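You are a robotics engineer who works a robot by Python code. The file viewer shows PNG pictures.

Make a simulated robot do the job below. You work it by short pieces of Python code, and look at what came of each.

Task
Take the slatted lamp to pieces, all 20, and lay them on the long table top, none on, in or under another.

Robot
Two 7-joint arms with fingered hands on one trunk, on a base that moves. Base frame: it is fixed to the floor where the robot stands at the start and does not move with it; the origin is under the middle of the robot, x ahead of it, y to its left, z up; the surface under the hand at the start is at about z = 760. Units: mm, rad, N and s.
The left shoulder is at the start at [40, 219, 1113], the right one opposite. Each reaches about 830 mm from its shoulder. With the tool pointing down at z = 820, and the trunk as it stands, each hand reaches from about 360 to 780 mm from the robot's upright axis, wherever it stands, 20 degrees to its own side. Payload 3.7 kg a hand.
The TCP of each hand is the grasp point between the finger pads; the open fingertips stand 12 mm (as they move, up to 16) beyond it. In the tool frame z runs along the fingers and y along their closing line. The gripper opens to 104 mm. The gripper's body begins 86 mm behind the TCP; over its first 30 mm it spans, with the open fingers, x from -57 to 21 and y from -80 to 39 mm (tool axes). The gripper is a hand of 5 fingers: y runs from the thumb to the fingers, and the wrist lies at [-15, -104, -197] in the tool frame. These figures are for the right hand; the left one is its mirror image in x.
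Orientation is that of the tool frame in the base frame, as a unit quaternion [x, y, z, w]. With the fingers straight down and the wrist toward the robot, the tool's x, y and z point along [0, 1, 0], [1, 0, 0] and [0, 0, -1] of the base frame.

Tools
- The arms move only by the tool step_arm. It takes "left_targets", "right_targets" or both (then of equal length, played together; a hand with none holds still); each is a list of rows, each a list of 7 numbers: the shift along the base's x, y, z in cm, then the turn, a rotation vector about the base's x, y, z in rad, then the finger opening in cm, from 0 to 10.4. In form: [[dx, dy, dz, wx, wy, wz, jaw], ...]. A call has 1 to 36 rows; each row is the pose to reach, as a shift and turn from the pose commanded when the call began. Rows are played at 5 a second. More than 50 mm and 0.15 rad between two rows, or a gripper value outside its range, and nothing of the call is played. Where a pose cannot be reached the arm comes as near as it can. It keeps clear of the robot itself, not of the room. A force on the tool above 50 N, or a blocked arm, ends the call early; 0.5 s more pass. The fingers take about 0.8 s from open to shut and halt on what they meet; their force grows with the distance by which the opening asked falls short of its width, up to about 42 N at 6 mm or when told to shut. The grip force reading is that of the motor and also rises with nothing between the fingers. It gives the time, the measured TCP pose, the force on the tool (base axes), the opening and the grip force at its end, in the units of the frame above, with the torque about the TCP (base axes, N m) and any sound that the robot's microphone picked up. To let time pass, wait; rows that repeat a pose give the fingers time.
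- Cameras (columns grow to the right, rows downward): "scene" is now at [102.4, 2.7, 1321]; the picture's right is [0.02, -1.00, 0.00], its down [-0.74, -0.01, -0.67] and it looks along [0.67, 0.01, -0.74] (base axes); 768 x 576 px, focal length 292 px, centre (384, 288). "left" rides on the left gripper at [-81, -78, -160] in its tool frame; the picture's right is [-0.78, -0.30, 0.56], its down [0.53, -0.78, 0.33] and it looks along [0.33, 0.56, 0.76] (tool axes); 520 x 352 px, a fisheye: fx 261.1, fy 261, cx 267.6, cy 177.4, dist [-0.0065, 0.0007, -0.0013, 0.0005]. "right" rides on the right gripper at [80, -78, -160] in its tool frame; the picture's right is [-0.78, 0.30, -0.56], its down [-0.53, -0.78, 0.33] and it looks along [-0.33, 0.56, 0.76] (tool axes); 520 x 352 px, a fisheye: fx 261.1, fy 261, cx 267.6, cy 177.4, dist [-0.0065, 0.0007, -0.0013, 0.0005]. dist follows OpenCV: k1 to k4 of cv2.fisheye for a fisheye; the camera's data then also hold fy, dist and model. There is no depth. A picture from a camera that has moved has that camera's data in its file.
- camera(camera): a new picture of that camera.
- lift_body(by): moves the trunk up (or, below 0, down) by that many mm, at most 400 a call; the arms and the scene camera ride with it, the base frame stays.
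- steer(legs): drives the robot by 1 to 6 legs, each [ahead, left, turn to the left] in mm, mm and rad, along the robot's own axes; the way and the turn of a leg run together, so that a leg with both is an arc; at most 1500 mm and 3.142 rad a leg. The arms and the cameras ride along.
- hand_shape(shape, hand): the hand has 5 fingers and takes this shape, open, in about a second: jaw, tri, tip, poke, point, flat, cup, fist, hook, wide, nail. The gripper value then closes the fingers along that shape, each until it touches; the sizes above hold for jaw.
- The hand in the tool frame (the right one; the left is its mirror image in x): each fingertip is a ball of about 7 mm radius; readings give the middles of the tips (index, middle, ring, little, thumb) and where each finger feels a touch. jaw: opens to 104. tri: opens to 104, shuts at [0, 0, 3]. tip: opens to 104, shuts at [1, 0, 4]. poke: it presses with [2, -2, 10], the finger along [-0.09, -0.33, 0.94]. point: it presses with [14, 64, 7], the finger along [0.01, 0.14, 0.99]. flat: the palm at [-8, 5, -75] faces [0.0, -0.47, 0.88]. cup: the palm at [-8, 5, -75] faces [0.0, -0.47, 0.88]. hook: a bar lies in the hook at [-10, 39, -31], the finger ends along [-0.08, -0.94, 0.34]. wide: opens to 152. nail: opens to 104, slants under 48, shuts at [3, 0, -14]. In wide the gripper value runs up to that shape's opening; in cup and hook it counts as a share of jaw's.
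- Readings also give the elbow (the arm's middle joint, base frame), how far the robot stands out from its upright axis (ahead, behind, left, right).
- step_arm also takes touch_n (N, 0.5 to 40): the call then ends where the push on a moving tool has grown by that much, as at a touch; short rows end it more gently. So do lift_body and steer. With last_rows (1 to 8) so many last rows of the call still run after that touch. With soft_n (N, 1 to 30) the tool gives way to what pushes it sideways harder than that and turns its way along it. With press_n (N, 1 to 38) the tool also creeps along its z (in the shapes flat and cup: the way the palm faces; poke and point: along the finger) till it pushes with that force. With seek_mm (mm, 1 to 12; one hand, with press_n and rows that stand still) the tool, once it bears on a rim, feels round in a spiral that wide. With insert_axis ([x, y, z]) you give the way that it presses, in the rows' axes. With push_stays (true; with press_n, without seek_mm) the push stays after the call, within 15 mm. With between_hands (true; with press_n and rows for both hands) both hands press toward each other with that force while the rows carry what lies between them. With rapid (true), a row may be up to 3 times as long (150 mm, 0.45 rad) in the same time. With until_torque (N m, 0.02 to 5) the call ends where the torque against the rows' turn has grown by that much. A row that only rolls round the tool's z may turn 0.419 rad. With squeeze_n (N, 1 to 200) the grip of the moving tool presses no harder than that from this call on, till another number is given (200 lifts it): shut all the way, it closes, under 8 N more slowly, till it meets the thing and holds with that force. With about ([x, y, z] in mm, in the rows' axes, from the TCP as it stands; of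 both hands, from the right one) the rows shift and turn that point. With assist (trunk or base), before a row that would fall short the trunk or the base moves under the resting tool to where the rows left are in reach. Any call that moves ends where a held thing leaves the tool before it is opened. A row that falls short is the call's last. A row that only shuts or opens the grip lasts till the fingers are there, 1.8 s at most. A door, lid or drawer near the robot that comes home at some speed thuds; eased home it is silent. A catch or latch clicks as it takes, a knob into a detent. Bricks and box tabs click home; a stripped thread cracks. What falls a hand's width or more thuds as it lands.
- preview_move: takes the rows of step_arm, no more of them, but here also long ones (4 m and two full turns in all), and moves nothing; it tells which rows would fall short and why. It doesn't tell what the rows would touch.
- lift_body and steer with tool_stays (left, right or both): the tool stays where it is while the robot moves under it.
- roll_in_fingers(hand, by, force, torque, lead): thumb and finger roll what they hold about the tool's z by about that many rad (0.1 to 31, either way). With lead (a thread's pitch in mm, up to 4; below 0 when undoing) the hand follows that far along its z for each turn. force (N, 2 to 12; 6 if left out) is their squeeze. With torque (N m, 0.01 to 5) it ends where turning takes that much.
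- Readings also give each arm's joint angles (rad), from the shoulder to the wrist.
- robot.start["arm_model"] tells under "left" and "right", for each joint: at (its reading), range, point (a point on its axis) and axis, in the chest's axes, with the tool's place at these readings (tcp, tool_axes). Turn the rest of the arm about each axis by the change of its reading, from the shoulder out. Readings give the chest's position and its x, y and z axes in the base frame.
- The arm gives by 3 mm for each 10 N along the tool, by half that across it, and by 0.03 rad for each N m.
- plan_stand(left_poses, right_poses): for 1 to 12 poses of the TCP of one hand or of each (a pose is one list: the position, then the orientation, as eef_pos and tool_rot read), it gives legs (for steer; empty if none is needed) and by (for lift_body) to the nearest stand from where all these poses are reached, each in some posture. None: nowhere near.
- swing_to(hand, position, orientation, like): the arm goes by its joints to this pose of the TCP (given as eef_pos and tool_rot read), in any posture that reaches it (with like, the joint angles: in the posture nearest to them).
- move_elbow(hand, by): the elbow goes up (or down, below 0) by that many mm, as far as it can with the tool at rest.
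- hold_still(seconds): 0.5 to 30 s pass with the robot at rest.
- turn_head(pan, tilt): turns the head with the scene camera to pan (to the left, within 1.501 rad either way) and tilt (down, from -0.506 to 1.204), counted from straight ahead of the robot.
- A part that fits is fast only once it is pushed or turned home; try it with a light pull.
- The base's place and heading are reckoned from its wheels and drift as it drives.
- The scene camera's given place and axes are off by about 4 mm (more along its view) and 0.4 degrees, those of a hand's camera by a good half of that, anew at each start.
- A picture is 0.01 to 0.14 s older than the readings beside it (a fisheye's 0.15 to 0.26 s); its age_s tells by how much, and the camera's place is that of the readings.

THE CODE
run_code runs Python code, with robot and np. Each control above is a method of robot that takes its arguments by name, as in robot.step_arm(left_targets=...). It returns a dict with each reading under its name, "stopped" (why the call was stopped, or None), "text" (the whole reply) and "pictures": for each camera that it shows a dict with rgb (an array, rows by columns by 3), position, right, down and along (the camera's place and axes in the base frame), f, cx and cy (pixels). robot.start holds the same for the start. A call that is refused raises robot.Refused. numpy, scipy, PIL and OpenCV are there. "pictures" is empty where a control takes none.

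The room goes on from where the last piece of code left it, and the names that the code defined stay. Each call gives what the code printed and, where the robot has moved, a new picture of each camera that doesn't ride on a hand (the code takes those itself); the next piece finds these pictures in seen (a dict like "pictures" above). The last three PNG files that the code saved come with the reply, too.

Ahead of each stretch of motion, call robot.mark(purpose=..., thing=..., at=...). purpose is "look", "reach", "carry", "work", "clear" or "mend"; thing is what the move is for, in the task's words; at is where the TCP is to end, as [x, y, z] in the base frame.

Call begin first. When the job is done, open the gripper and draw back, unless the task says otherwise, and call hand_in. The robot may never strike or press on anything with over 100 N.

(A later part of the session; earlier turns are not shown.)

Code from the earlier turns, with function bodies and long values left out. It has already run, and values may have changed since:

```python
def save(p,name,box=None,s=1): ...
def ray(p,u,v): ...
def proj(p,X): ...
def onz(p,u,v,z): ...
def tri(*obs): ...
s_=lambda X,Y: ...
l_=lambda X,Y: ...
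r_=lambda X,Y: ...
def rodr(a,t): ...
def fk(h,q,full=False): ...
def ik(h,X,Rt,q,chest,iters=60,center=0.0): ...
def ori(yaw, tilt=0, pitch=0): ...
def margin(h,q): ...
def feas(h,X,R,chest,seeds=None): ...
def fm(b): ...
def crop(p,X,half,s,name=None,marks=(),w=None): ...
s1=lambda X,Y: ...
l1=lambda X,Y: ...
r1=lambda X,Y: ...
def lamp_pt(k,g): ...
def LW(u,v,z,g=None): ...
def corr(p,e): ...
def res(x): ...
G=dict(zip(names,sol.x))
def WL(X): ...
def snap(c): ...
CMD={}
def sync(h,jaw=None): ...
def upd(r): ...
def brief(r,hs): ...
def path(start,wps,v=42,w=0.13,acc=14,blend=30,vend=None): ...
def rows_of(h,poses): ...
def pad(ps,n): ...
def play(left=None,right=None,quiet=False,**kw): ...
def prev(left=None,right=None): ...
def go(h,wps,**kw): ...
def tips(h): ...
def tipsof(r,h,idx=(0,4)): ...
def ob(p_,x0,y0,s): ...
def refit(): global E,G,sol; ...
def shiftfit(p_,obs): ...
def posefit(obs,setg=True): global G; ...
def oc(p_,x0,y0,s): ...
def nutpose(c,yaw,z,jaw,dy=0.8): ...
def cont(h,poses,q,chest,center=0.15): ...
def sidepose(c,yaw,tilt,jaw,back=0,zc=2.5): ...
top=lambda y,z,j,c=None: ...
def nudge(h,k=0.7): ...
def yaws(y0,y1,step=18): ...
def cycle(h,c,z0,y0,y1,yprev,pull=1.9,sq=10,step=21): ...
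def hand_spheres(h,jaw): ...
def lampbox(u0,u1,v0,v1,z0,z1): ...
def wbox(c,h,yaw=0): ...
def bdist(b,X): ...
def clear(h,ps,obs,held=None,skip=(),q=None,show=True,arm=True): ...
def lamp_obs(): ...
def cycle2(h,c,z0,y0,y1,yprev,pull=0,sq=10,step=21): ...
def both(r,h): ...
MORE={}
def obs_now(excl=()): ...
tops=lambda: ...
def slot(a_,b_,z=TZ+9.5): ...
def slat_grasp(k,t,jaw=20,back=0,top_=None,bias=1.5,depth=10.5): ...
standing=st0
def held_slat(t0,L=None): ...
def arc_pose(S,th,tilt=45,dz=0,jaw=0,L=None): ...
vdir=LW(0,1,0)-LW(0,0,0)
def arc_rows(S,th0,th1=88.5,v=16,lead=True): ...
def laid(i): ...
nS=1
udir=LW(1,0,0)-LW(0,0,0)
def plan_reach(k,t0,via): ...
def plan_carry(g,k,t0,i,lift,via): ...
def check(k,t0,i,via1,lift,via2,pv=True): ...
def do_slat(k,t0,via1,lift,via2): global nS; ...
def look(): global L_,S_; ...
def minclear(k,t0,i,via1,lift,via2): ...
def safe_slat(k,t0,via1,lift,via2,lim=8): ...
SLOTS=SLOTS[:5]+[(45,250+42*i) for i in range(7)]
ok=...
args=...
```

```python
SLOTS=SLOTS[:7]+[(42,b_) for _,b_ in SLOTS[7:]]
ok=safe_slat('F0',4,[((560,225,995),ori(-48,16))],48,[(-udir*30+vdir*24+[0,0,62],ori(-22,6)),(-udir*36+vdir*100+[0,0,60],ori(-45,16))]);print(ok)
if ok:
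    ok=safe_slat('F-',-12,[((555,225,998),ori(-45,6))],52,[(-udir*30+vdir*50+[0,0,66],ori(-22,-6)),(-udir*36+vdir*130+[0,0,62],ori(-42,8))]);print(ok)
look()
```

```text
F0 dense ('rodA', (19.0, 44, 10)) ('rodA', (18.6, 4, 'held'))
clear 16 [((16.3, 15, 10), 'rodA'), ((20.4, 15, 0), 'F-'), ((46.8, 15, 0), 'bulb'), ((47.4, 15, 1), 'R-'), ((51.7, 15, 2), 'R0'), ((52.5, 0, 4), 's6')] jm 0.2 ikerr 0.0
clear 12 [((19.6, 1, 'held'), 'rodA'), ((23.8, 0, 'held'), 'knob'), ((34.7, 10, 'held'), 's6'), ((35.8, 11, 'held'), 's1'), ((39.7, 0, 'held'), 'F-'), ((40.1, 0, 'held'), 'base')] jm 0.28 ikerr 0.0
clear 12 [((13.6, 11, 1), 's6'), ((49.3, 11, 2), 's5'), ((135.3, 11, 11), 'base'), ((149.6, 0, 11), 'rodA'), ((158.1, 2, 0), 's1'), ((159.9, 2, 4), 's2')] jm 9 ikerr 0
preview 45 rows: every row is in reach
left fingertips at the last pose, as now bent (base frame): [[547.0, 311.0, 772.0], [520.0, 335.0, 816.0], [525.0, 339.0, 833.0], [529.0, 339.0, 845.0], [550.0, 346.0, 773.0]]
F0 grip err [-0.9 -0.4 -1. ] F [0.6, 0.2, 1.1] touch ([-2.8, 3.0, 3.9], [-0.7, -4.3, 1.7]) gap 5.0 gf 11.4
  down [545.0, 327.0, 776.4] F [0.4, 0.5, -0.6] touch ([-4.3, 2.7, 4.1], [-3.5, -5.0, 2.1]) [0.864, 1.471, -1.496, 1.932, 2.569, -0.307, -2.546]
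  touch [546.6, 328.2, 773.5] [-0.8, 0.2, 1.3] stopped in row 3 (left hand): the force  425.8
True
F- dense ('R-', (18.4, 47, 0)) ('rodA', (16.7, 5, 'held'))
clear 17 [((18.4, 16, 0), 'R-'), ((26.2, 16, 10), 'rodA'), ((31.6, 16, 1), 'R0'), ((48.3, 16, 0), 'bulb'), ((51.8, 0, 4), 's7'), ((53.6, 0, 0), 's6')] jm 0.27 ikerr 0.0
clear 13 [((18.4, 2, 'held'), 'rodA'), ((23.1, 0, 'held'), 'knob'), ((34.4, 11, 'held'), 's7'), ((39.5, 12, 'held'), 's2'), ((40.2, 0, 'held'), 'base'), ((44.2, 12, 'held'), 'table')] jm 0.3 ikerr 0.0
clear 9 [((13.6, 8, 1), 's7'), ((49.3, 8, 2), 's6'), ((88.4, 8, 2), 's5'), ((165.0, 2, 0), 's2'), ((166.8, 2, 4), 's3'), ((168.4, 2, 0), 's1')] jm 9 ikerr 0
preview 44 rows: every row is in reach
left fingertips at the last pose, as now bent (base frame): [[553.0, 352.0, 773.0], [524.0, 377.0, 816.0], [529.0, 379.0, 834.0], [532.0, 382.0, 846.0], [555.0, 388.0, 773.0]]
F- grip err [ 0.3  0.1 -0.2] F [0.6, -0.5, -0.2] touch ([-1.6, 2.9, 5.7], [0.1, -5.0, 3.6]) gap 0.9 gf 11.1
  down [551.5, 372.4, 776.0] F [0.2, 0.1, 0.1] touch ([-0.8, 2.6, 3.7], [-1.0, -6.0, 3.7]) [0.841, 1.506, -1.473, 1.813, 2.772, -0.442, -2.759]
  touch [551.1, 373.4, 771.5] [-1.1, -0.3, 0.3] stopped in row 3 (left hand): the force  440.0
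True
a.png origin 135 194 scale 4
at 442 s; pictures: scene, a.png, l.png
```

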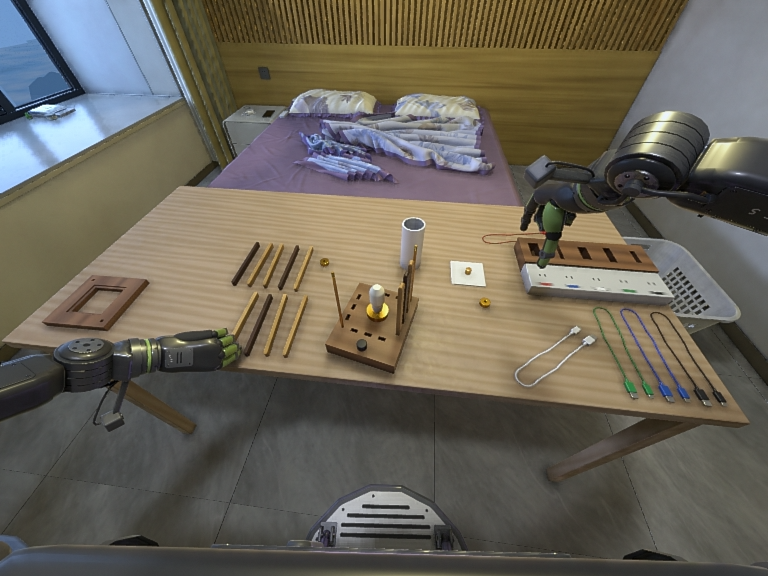

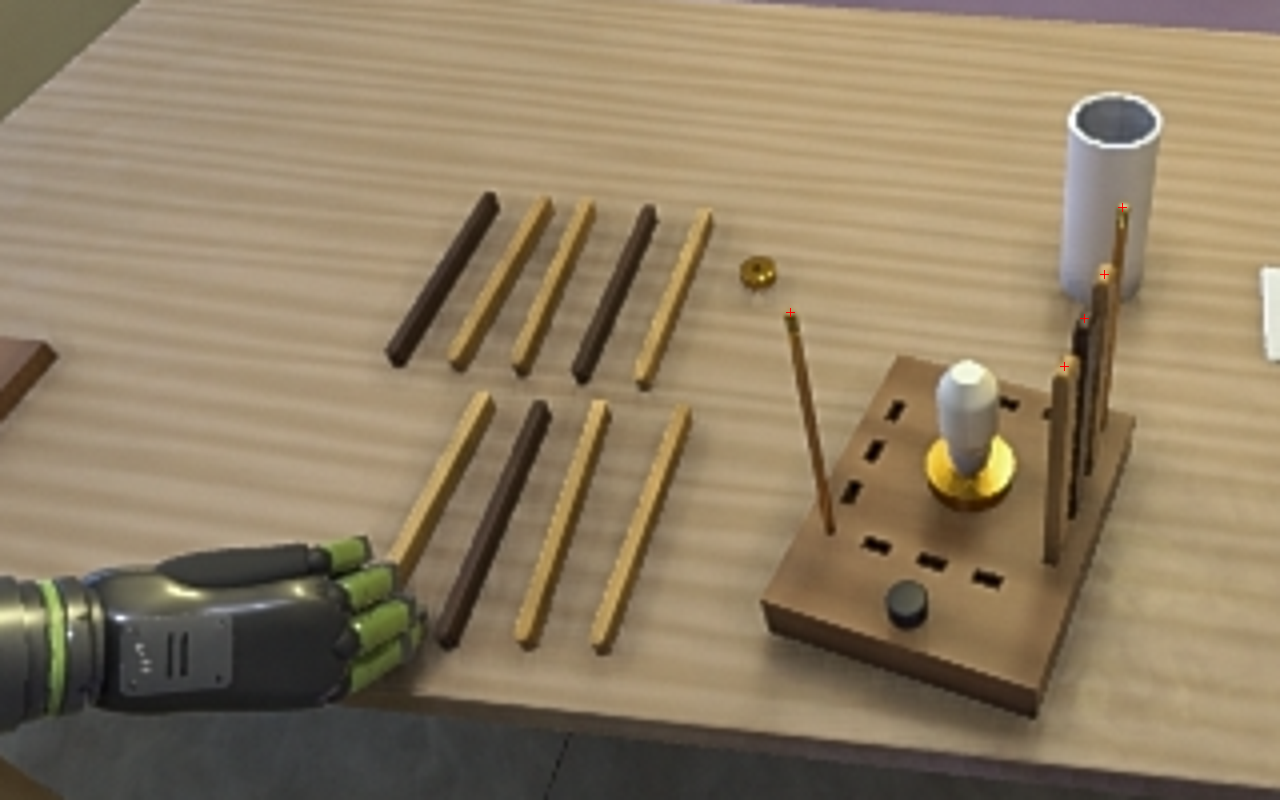

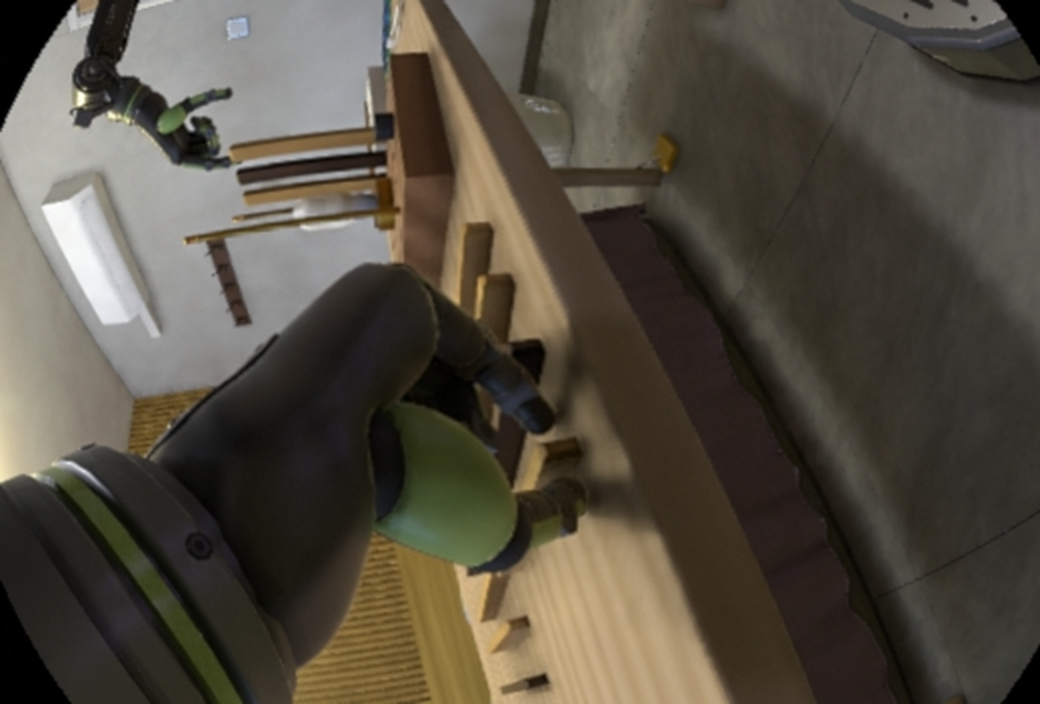

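```python
ok=safe_slat('R-',-10,[((575,250,1000),ori(-104,16)),((590,100,1012),ori(-108,0))],70,[(vdir*25+udir*6+[0,0,142],ori(-108,-4)),(vdir*150+udir*14+[0,0,130],ori(-102,16))]);print(ok)
look()
```

```text
R- dense ('R0', (16.8, 44, 8)) ('R0', (9.8, 3, 'held'))
clear 16 [((13.8, 15, 8), 'R0'), ((20.1, 15, 10), 'R+'), ((28.8, 15, 10), 'rodB'), ((33.8, 7, 0), 'rodA'), ((48.2, 15, 4), 'bulb'), ((61.8, 0, 4), 's8')] jm 0.42 ikerr 0.0
clear 14 [((9.8, 1, 'held'), 'R0'), ((22.0, 1, 'held'), 'bulb'), ((34.0, 13, 'held'), 's8'), ((34.8, 13, 'held'), 's3'), ((35.6, 2, 'held'), 'R+'), ((40.6, 13, 'held'), 'table')] jm 0.33 ikerr 0.0
clear 9 [((13.6, 8, 1), 's8'), ((48.5, 8, 2), 's7'), ((88.4, 8, 2), 's6'), ((128.3, 8, 11), 's5'), ((164.0, 2, 0), 's3'), ((165.8, 2, 4), 's4')] jm 9 ikerr 0
preview 44 rows: every row is in reach
left fingertips at the last pose, as now bent (base frame): [[557.0, 392.0, 774.0], [528.0, 416.0, 815.0], [534.0, 419.0, 834.0], [538.0, 420.0, 846.0], [559.0, 427.0, 774.0]]
R- grip err [ 0.3 -3.1  0.7] F [-0.8, 0.5, -0.1] touch ([-1.4, 1.4, 3.7], [-0.2, -4.6, 1.5]) gap 4.8 gf 11.1
  down [557.2, 410.3, 777.6] F [-0.1, -0.3, 0.6] touch ([-2.1, 2.8, 4.4], [-1.5, -4.7, 3.0]) [0.759, 1.515, -1.37, 1.698, 2.8, -0.562, -2.8]
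  touch [555.3, 409.4, 773.7] [-0.6, -0.1, 1.2] stopped in row 3 (left hand): the force  455.4
True
a.png origin 135 195 scale 4
at 457 s; pictures: scene, a.png, l.png
```

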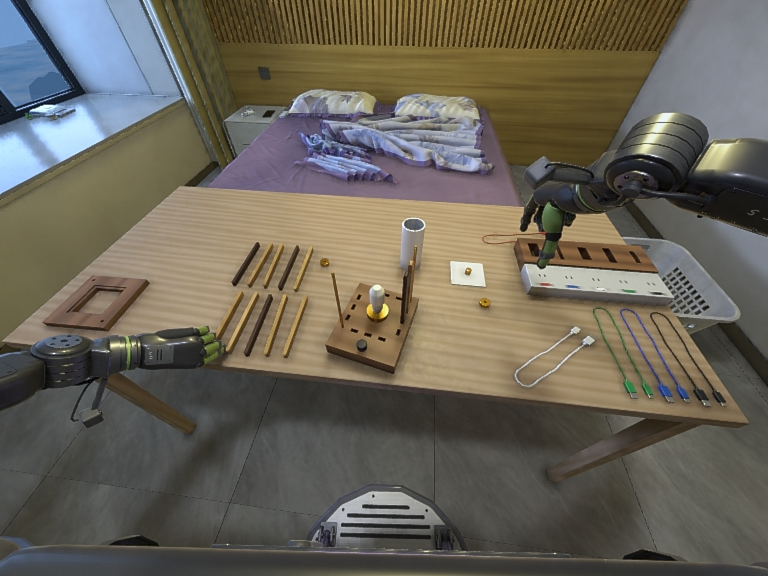

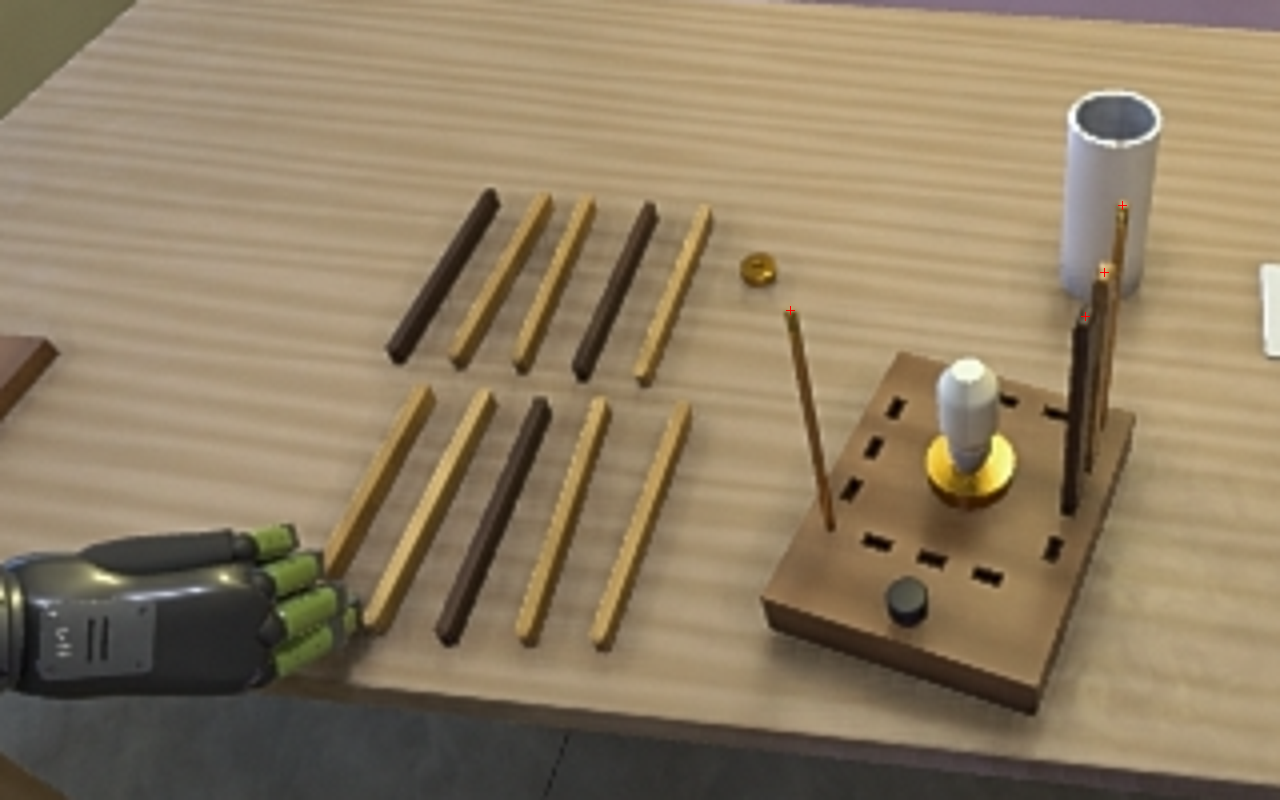

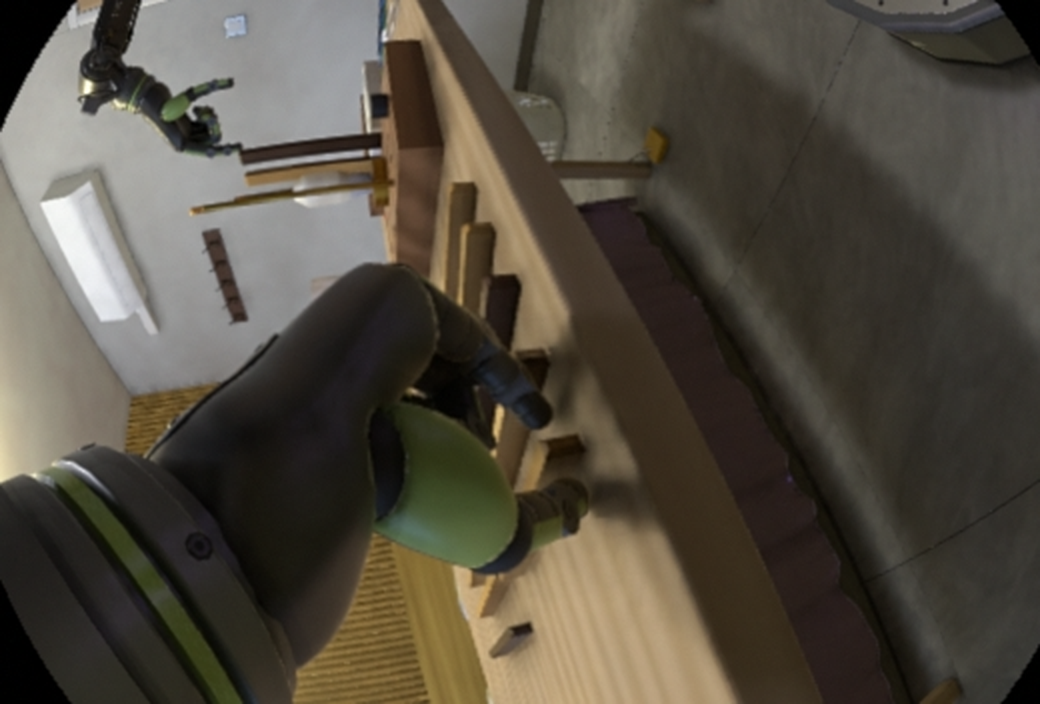

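```python
CMD['left'][0]=CMD['left'][0]+[0.5,-0.7,0]
ok=safe_slat('R0',4,[((585,270,1000),ori(-104,20)),((615,100,1012),ori(-108,8))],75,[(vdir*16-udir*2+[0,0,150],ori(-108,6)),(vdir*150+[0,0,138],ori(-102,20))]);print(ok)
if ok:
    ok=safe_slat('R+',18,[((600,290,1000),ori(-104,28)),((640,100,1012),ori(-108,20))],70,[(vdir*25-udir*8+[0,0,145],ori(-108,20)),(vdir*150-udir*20+[0,0,135],ori(-102,32))]);print(ok)
look()
```

```text
R0 dense ('rodB', (19.6, 47, 10)) ('R+', (17.2, 3, 'held'))
clear 17 [((16.9, 16, 10), 'rodB'), ((20.0, 15, 0), 'R+'), ((34.3, 8, 0), 'rodA'), ((46.4, 16, 4), 'bulb'), ((62.2, 0, 0), 's8'), ((62.8, 0, 4), 's9')] jm 0.44 ikerr 0.0
clear 14 [((17.2, 1, 'held'), 'R+'), ((27.2, 1, 'held'), 'bulb'), ((35.1, 13, 'held'), 's9'), ((42.0, 13, 'held'), 's4'), ((43.0, 13, 'held'), 's3'), ((44.3, 0, 'held'), 'sock')] jm 0.43 ikerr 0.0
clear 12 [((13.6, 11, 1), 's9'), ((48.5, 11, 2), 's8'), ((87.9, 11, 2), 's7'), ((128.3, 11, 11), 's6'), ((158.5, 2, 0), 's4'), ((162.1, 2, 0), 's3')] jm 9 ikerr 0
preview 48 rows: every row is in reach
left fingertips at the last pose, as now bent (base frame): [[560.0, 437.0, 772.0], [530.0, 461.0, 816.0], [536.0, 465.0, 832.0], [540.0, 466.0, 845.0], [562.0, 473.0, 772.0]]
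R0 grip err [ 1.1  1.3 -0.5] F [-0.5, -0.5, 0.2] touch ([-1.6, 4.6, 4.0], [0.0, -3.6, 2.5]) gap 5.2 gf 11.7
  down [558.4, 455.9, 775.2] F [0.3, 0.0, 0.7] touch ([-0.6, 3.9, 3.3], [-0.6, -3.8, 2.9]) [0.532, 1.503, -1.127, 1.538, 2.824, -0.716, -2.847]
  touch [557.9, 455.0, 773.1] [0.1, 0.0, 0.9] stopped in row 3 (left hand): the force  471.2
True
R+ dense ('rodB', (13.9, 50, 9)) ('rodB', (19.2, 0, 'held'))
clear 18 [((11.1, 17, 9), 'rodB'), ((45.8, 8, 0), 'rodA'), ((48.2, 17, 4), 'bulb'), ((60.3, 0, 0), 's9'), ((60.8, 0, 4), 's10'), ((70.4, 0, 0), 's8')] jm 0.3 ikerr 0.0
clear 15 [((19.2, 0, 'held'), 'rodB'), ((23.8, 1, 'held'), 'bulb'), ((34.3, 14, 'held'), 's10'), ((41.6, 0, 'held'), 'sock'), ((42.0, 14, 'held'), 's4'), ((46.7, 14, 'held'), 'table')] jm 0.49 ikerr 0.0
clear 13 [((13.6, 12, 1), 's10'), ((48.5, 12, 2), 's9'), ((87.9, 12, 2), 's8'), ((127.9, 12, 11), 's7'), ((132.8, 12, 7), 'frame'), ((160.4, 2, 0), 's4')] jm 9 ikerr 0
preview 51 rows: every row is in reach
left fingertips at the last pose, as now bent (base frame): [[564.0, 478.0, 770.0], [535.0, 504.0, 815.0], [542.0, 504.0, 832.0], [545.0, 505.0, 845.0], [568.0, 514.0, 772.0]]
t 473.4 stopped stopped in row 2 (left hand): the held thing left the tool; the commanded pose is now the measured one
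  left pos [560.1, 454.5, 776.3] err [ -82.2  471.4 -161.7] aerr [ -5.4 -26.2  12.9] F [-1.0, 0.6, 0.0] T [0.0, 0.03, -0.02] gap 19.0 gf 0.2
   tips [-0.2, 18.2, 3.9] [-0.6, -17.6, 2.5] q [0.525, 1.503, -1.117, 1.538, 2.819, -0.716, -2.843] elbow [196.5, 558.2, 1094.7]
  > left joints allow a turn about the tool's z of: [3.316, 0.0]
  > stopped in row 2 (left hand): the held thing left the tool; the commanded pose is now the measured one
R+ grip err [ -82.2  471.4 -161.7] F [-1.0, 0.6, 0.0] touch None gap 19.0 gf 0.2
False
a.png origin 135 195 scale 4
at 473 s; pictures: scene, a.png, l.png
```

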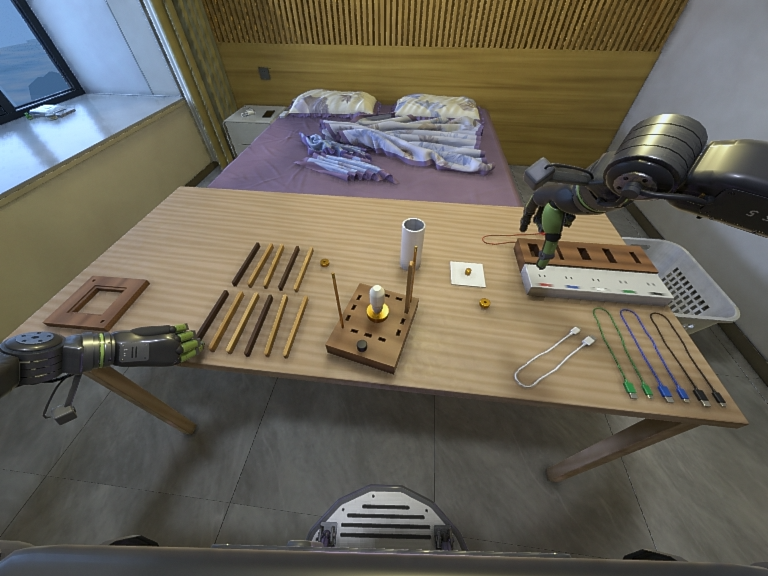

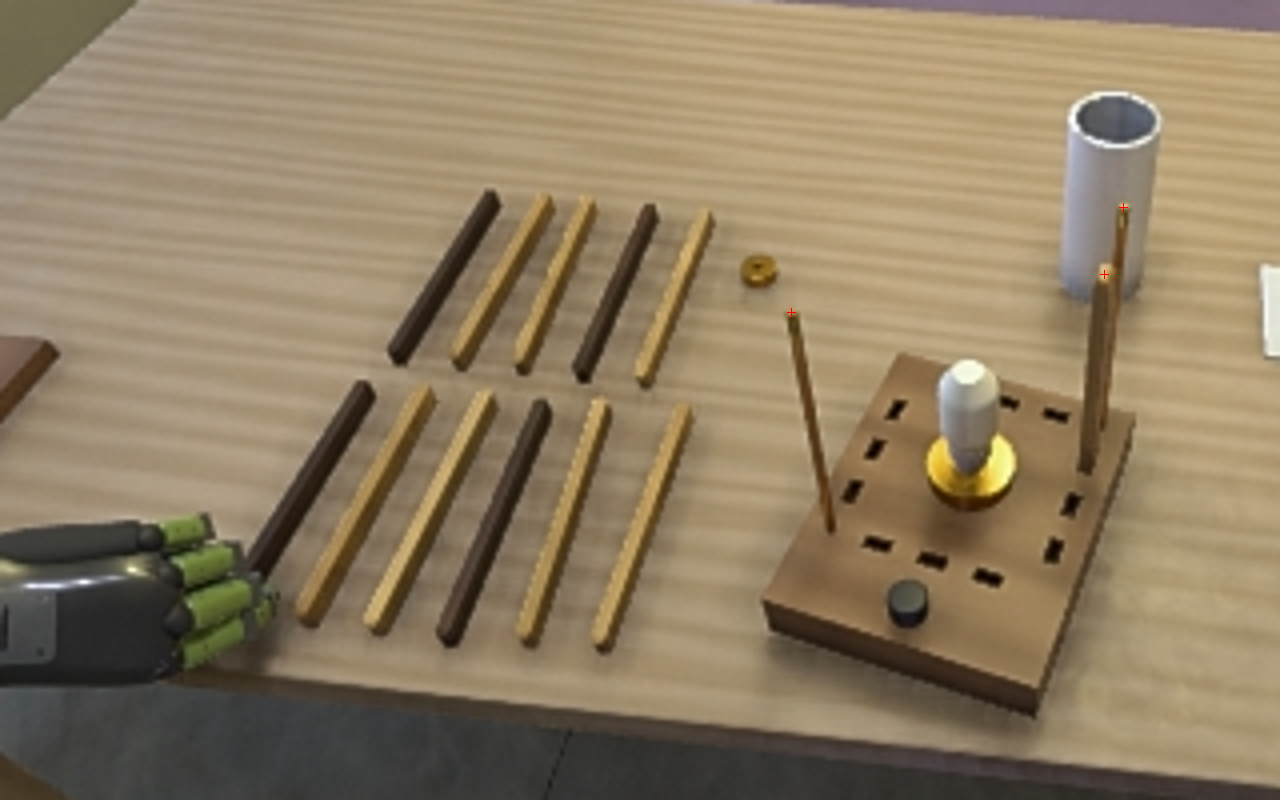

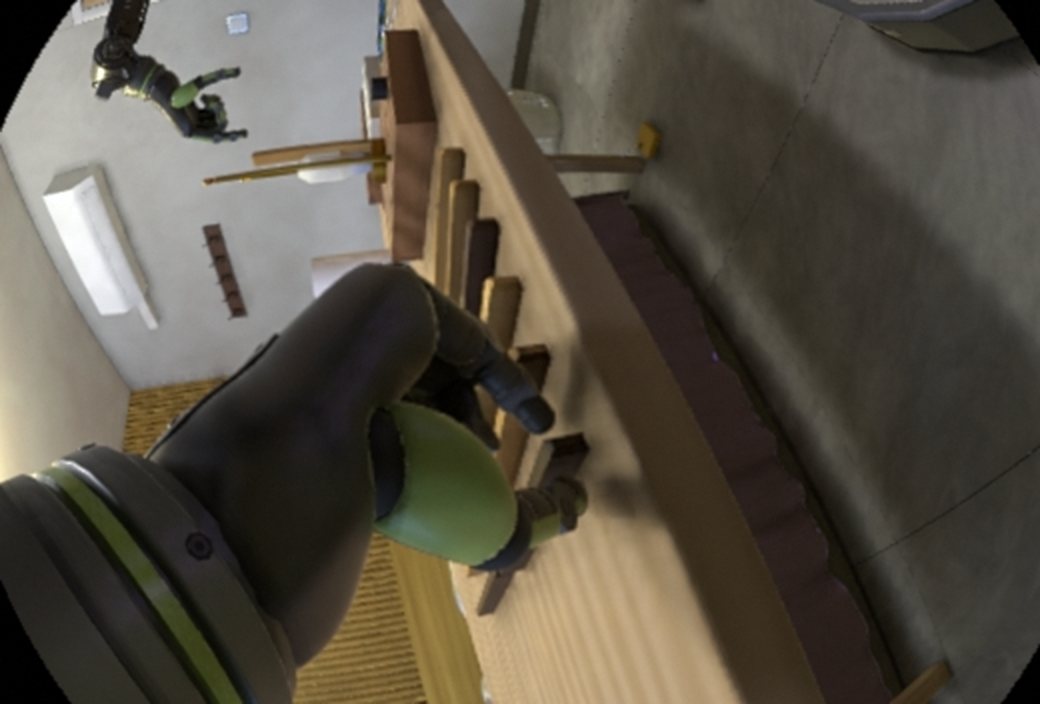

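```python
import inspect
CMD['left'][2]=20
ok=safe_slat('R+',18,[((600,290,1000),ori(-104,28)),((640,100,1012),ori(-108,20))],70,[(vdir*25-udir*8+[0,0,145],ori(-108,20)),(vdir*150-udir*20+[0,0,135],ori(-102,32))])
print(ok,nS,standing)
S_=snap('scene');crop(S_,(680,250,800),100,4,'a.png',w=160)
L_=snap('left');save(L_,'l.png',None,2)
```

```text
R+ dense ('rodB', (13.9, 50, 9)) ('rodB', (19.2, 0, 'held'))
clear 18 [((11.1, 17, 9), 'rodB'), ((45.3, 8, 0), 'rodA'), ((48.2, 17, 4), 'bulb'), ((63.0, 0, 0), 's9'), ((63.5, 0, 4), 's10'), ((72.6, 0, 0), 's8')] jm 0.31 ikerr 0.0
clear 15 [((19.2, 0, 'held'), 'rodB'), ((23.8, 1, 'held'), 'bulb'), ((34.3, 14, 'held'), 's10'), ((41.6, 0, 'held'), 'sock'), ((42.0, 14, 'held'), 's4'), ((46.7, 14, 'held'), 'table')] jm 0.48 ikerr 0.0
clear 13 [((13.6, 12, 1), 's10'), ((48.5, 12, 2), 's9'), ((87.9, 12, 2), 's8'), ((127.9, 12, 11), 's7'), ((132.8, 12, 7), 'frame'), ((160.4, 2, 0), 's4')] jm 9 ikerr 0
preview 51 rows: every row is in reach
left fingertips at the last pose, as now bent (base frame): [[562.0, 479.0, 772.0], [533.0, 503.0, 814.0], [541.0, 505.0, 831.0], [543.0, 506.0, 844.0], [565.0, 514.0, 773.0]]
R+ grip err [-2.  -1.  -0.9] F [0.5, 0.8, 0.2] touch ([-1.9, 4.6, 4.2], [-1.2, -2.8, 3.1]) gap 4.7 gf 10.8
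  down [561.7, 496.6, 775.2] F [-0.5, 0.0, -0.4] touch ([-2.8, 5.4, 3.6], [-1.9, -2.8, 3.1]) [0.248, 1.457, -0.78, 1.368, 2.77, -0.873, -2.843]
  touch [560.8, 496.4, 773.6] [-0.2, 0.0, 0.4] stopped in row 3 (left hand): the force  488.0
True 12 set()
a.png origin 135 195 scale 4
at 489 s; pictures: scene, a.png, l.png
```

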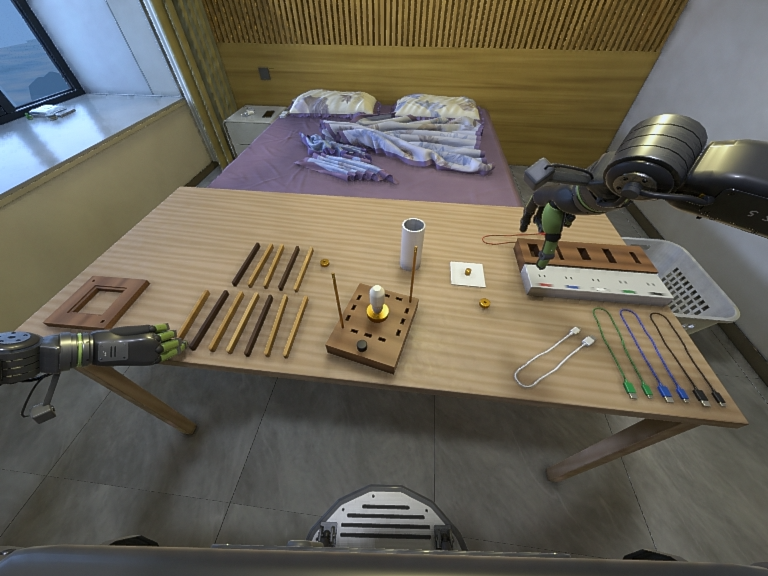

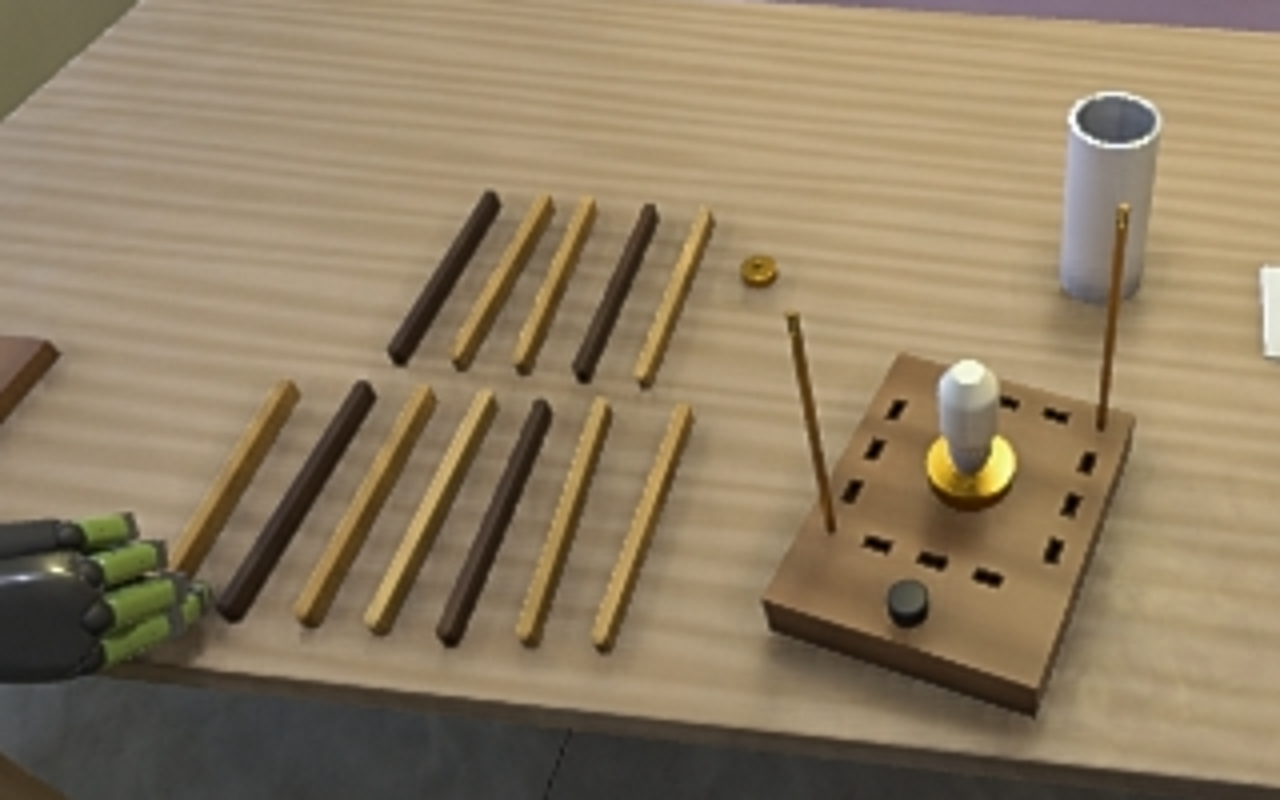

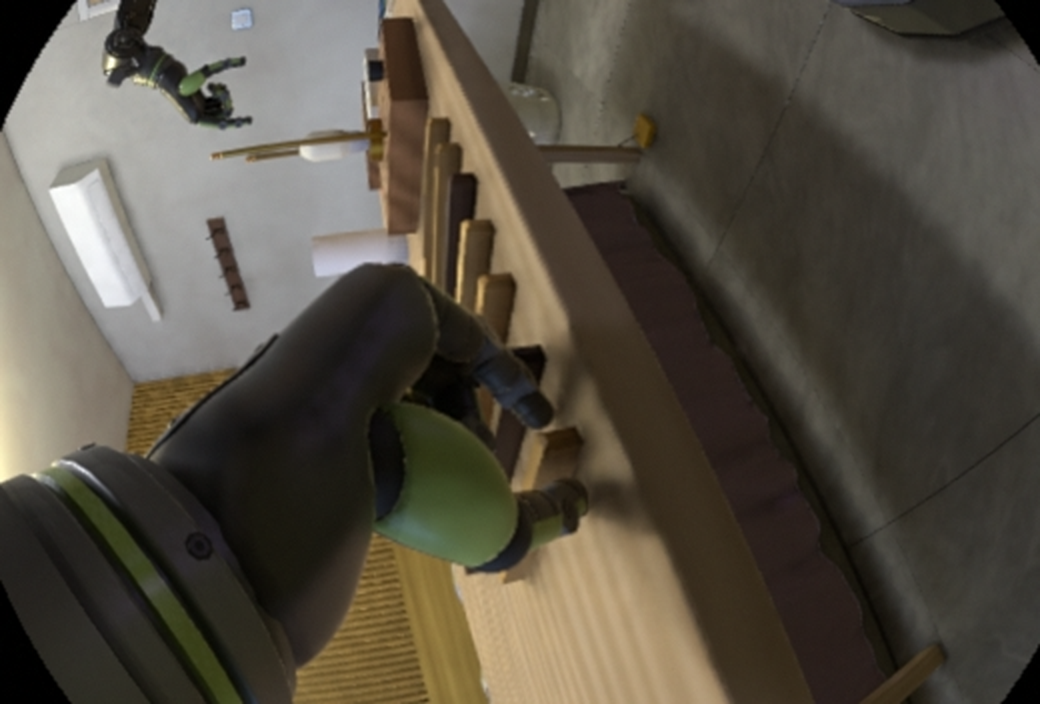

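```python
R_=snap('right');save(R_,'r.png',None,2)
def avg(c,n=6):
    ps=[snap(c) for _ in range(n)];p=ps[-1];p['rgb']=np.mean([q['rgb'] for q in ps],0).astype(np.uint8);return p
S_=avg('scene');L_=avg('left');R_=avg('right')
mk=[LW(0,0,z) for z in (793,810,830,850,870,886)]
crop(S_,LW(0,0,835),40,12,'a.png',mk)
crop(L_,LW(0,0,850),45,10,'l.png',mk)
crop(R_,LW(0,0,850),70,7,'r.png',mk)
print(G, MORE['bulb'],MORE['sock'])
```

```text
a.png origin 337 263 scale 12
l.png origin 122 29 scale 10
r.png origin -50 61 scale 7
{'cx': np.float64(631.9956804869613), 'cy': np.float64(49.88756784847443), 'yaw': np.float64(-18.551714470117222), 'zt': np.float64(954.2102316321972), 'hf': np.float64(76.59873256723651), 'hl': np.float64(44.64851163968605), 'nu': np.float64(59.99587973591252), 'zn': np.float64(968.1442332621099), 'zk': np.float64(969.325111487448), 'zb': np.float64(793.0531796086576), 'zt0': np.float64(761.9937496403937), 'hb': np.float64(76.7474759153242), 'uf': np.float64(-111.2438544800168), 'ub': np.float64(76.63967855748884), 'zfb': np.float64(939.2524571969531), 'bu': np.float64(-92.26223235568845), 'bv': np.float64(0.5597498986083952), 'bz': np.float64(809.3663678811439)} {'c': array([631.99568049,  49.88756785, 840.5       ]), 'h': array([18. , 18. , 47.5]), 'R': array([[ 0.94803687,  0.31816047,  0.        ],
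       [-0.31816047,  0.94803687, -0.        ],
       [-0.        ,  0.        ,  1.        ]])} {'c': array([631.99568049,  49.88756785, 805.5       ]), 'h': array([27. , 27. , 12.5]), 'R': array([[ 0.94803687,  0.31816047,  0.        ],
       [-0.31816047,  0.94803687, -0.        ],
       [-0.        ,  0.        ,  1.        ]])}
at 489 s; pictures: a.png, l.png, r.png
```

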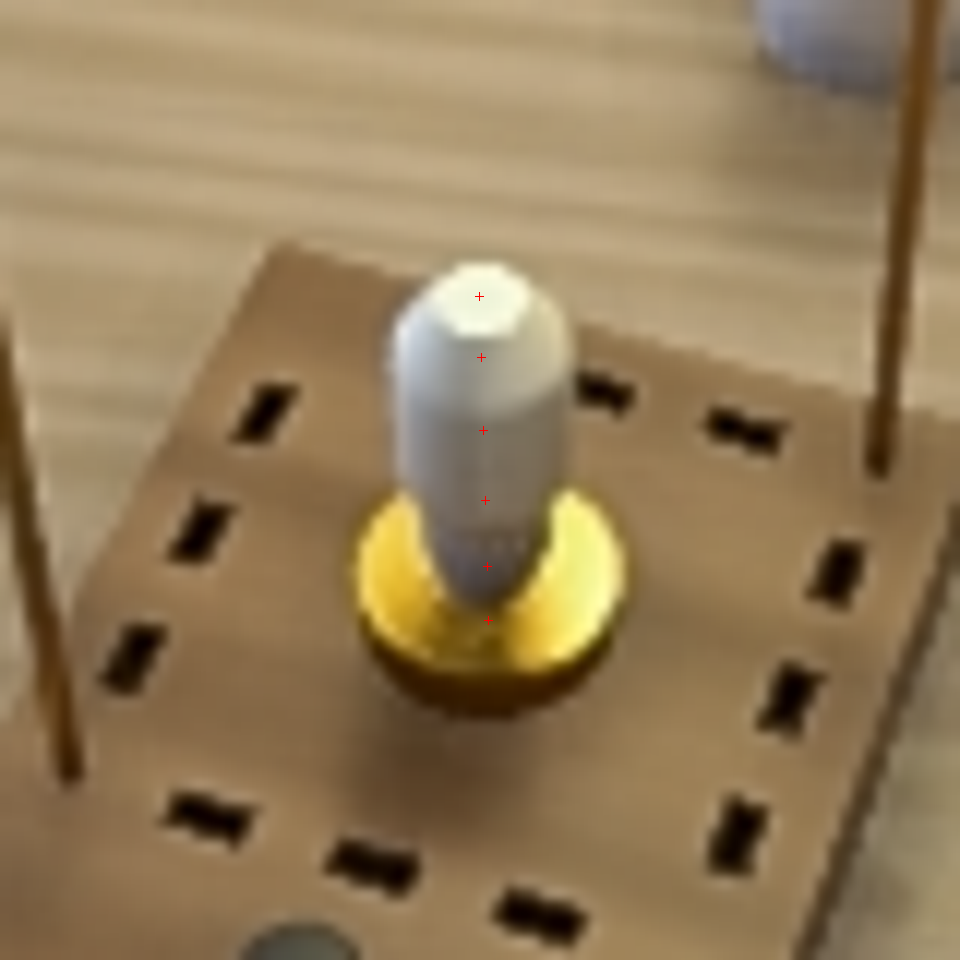

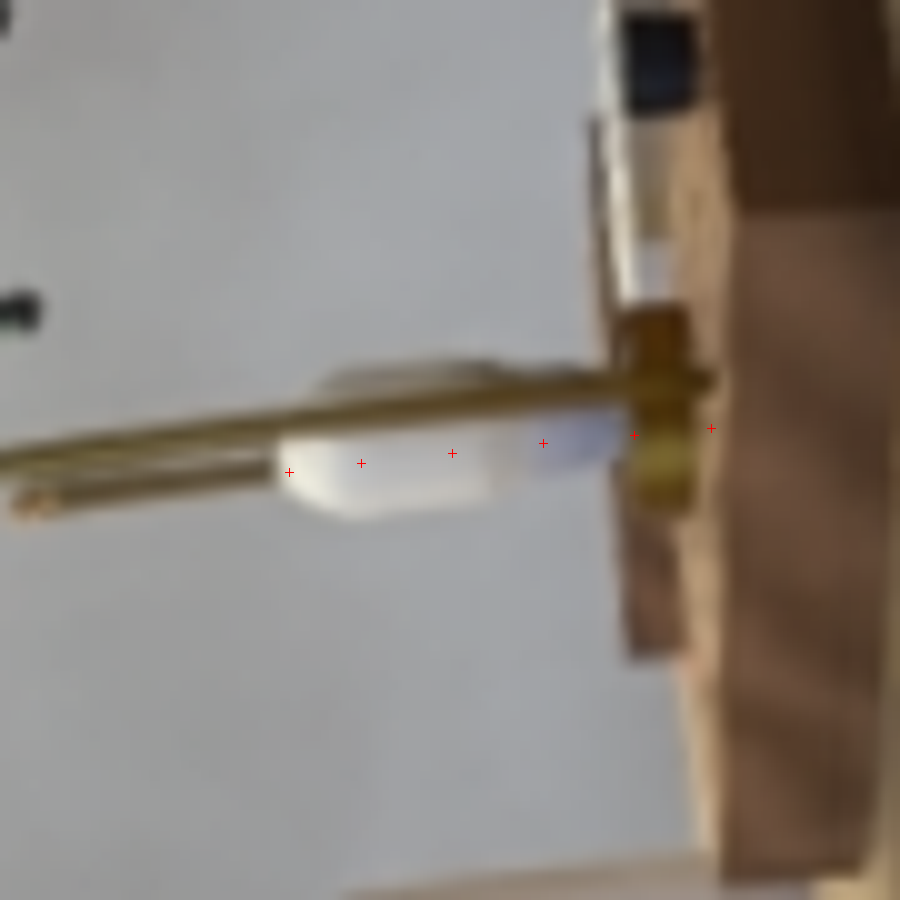

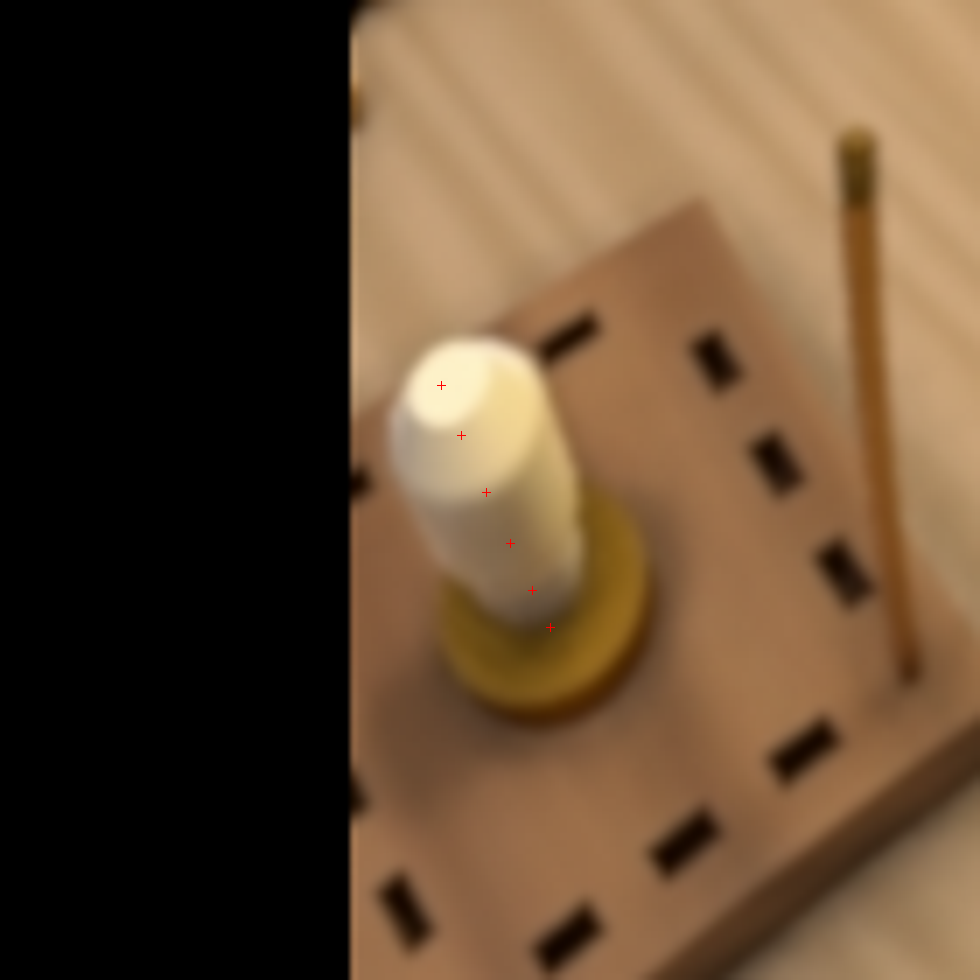

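```python
C0=LW(0,0,0)
ob=obs_now(('bulb',))
for z in (858,866):
  for jaw in (34,52):
    print('z',z,'jaw',jaw,[ (y,min(v[0] for v in clear('left',[(C0+[0,0,z],ori(y),jaw)],{k:ob[k] for k in ('rodA','rodB','tube')},show=False,arm=False)[0].values())) for y in range(-150,91,15)])
```

```text
z 858 jaw 34 [(-150, 23.6), (-135, 20.5), (-120, 17.5), (-105, 24.2), (-90, 20.3), (-75, 11.9), (-60, 5.4), (-45, 2.1), (-30, 4.0), (-15, 10.4), (0, 19.6), (15, 24.0), (30, 23.6), (45, 20.5), (60, 17.5), (75, 24.2), (90, 20.3)]
z 858 jaw 52 [(-150, 23.6), (-135, 20.5), (-120, 17.5), (-105, 24.2), (-90, 20.3), (-75, 11.9), (-60, 5.4), (-45, 2.1), (-30, 4.0), (-15, 10.4), (0, 19.6), (15, 24.0), (30, 23.6), (45, 20.5), (60, 17.5), (75, 24.2), (90, 20.3)]
z 866 jaw 34 [(-150, 23.6), (-135, 20.5), (-120, 17.5), (-105, 24.2), (-90, 20.3), (-75, 11.9), (-60, 9.6), (-45, 6.7), (-30, 8.4), (-15, 14.3), (0, 22.9), (15, 24.0), (30, 23.6), (45, 20.5), (60, 17.5), (75, 24.2), (90, 20.3)]
z 866 jaw 52 [(-150, 23.6), (-135, 20.5), (-120, 17.5), (-105, 24.2), (-90, 20.3), (-75, 11.9), (-60, 9.6), (-45, 6.7), (-30, 8.4), (-15, 14.3), (0, 22.9), (15, 24.0), (30, 23.6), (45, 20.5), (60, 17.5), (75, 24.2), (90, 20.3)]
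at 489 s; pictures: none, as the robot has not moved
```

```python
BC=LW(0,0,0)[:2].copy()
def btop(y,z,j,c=None,pt=6):
    c=BC if c is None else c;R=ori(y,0,pt);o=R@np.array([-1.5,0,3.]);return (np.array([c[0]-o[0],c[1]-o[1],z]),R,j)
Y0,Y1=-130,70
p0,R0,_=CMD['left']
g=btop(Y0,867,50)
reach=go('left',[(p0+[0,0,45],None,20,22),((600,330,960),ori(-108,22),40),((632,110,1005),ori(-126,4,4),54),(btop(Y0,950,54)[0],g[1],54),(g[0],g[1],50,22)])
ob=obs_now(('bulb',))
_,q=clear('left',reach[2:],ob)
clear('left',reach[2:],{'bulb':MORE['bulb']},arm=False)
stroke=[btop(y,867,34) for y in yaws(Y0,Y1,12)]
clear('left',stroke,ob,q=q)
prev(left=reach+stroke)
print([onz(S_,p,761).round(0) for p in [(300,374),(400,385),(500,397),(600,409)]])
print(tips('left'))
```

```text
clear 18 [((16.4, 15, 13), 'rodB'), ((21.7, 9, 0), 'rodA'), ((35.3, 17, 0), 'sock'), ((42.9, 0, 4), 's11'), ((43.5, 0, 0), 's10'), ((57.8, 0, 0), 'table')] jm 0.18 ikerr 0.0
clear 18 [((-2.2, 17, 8), 'bulb')] jm 9 ikerr 0
clear 19 [((12.7, 1, 13), 'rodB'), ((13.1, 16, 13), 'rodA'), ((36.1, 0, 0), 'sock'), ((61.1, 0, 0), 'base'), ((72.8, 10, 4), 'knob'), ((93.1, 0, 0), 'table')] jm 0.05 ikerr 0.0
preview 39 rows: every row is in reach
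left fingertips at the last pose, as now bent (base frame): [[637.0, 67.0, 860.0], [623.0, 55.0, 916.0], [607.0, 58.0, 923.0], [596.0, 62.0, 930.0], [625.0, 33.0, 865.0]]
Traceback (most recent call last):
  File "code88", line 14, in <module>
    print([onz(S_,p,761).round(0) for p in [(300,374),(400,385),(500,397),(600,409)]])
           ~~~^^^^^^^^^^
TypeError: onz() missing 1 required positional argument: 'z'
at 489 s; pictures: scene
```

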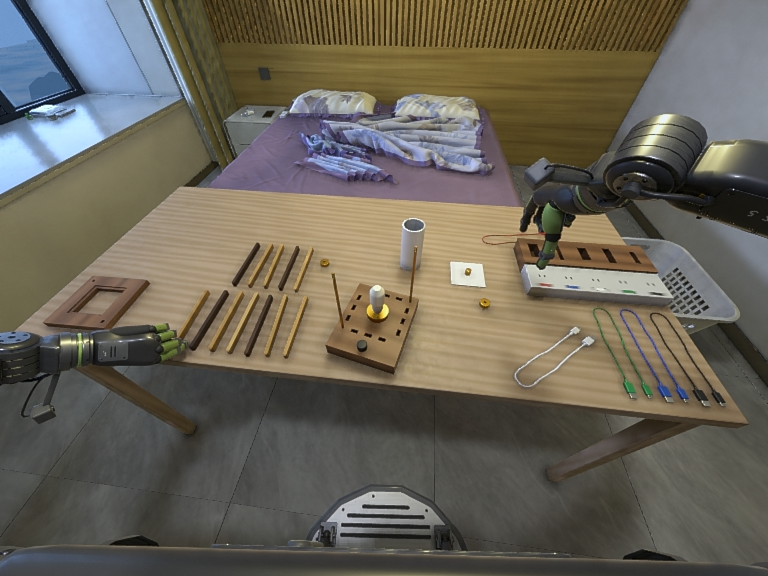

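```python
robot.mark(purpose='reach',thing='bulb',at=list(g[0]))
r=play(left=reach)
print(r['left_fingertips'],r.get('left_touch'))
L_=snap('left');S_=snap('scene')
crop(L_,LW(0,0,850),90,5,'l.png',[LW(0,0,z) for z in (810,838,873,887)]+[np.array(r['left_fingertips'][i]) for i in (0,4)])
crop(S_,LW(0,0,850),60,8,'a.png',[LW(0,0,z) for z in (810,838,873,887)])
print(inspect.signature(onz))
```

```text
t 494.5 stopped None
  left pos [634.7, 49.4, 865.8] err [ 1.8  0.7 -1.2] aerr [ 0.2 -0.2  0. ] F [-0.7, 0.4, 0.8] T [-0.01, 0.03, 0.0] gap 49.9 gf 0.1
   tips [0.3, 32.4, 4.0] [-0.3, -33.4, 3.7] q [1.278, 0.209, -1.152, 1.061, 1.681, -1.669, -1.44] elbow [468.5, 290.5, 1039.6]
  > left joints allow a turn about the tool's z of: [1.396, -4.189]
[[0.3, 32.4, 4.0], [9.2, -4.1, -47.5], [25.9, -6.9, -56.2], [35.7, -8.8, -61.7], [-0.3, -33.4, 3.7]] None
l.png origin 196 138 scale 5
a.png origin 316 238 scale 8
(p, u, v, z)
at 494 s; pictures: scene, l.png, a.png
```

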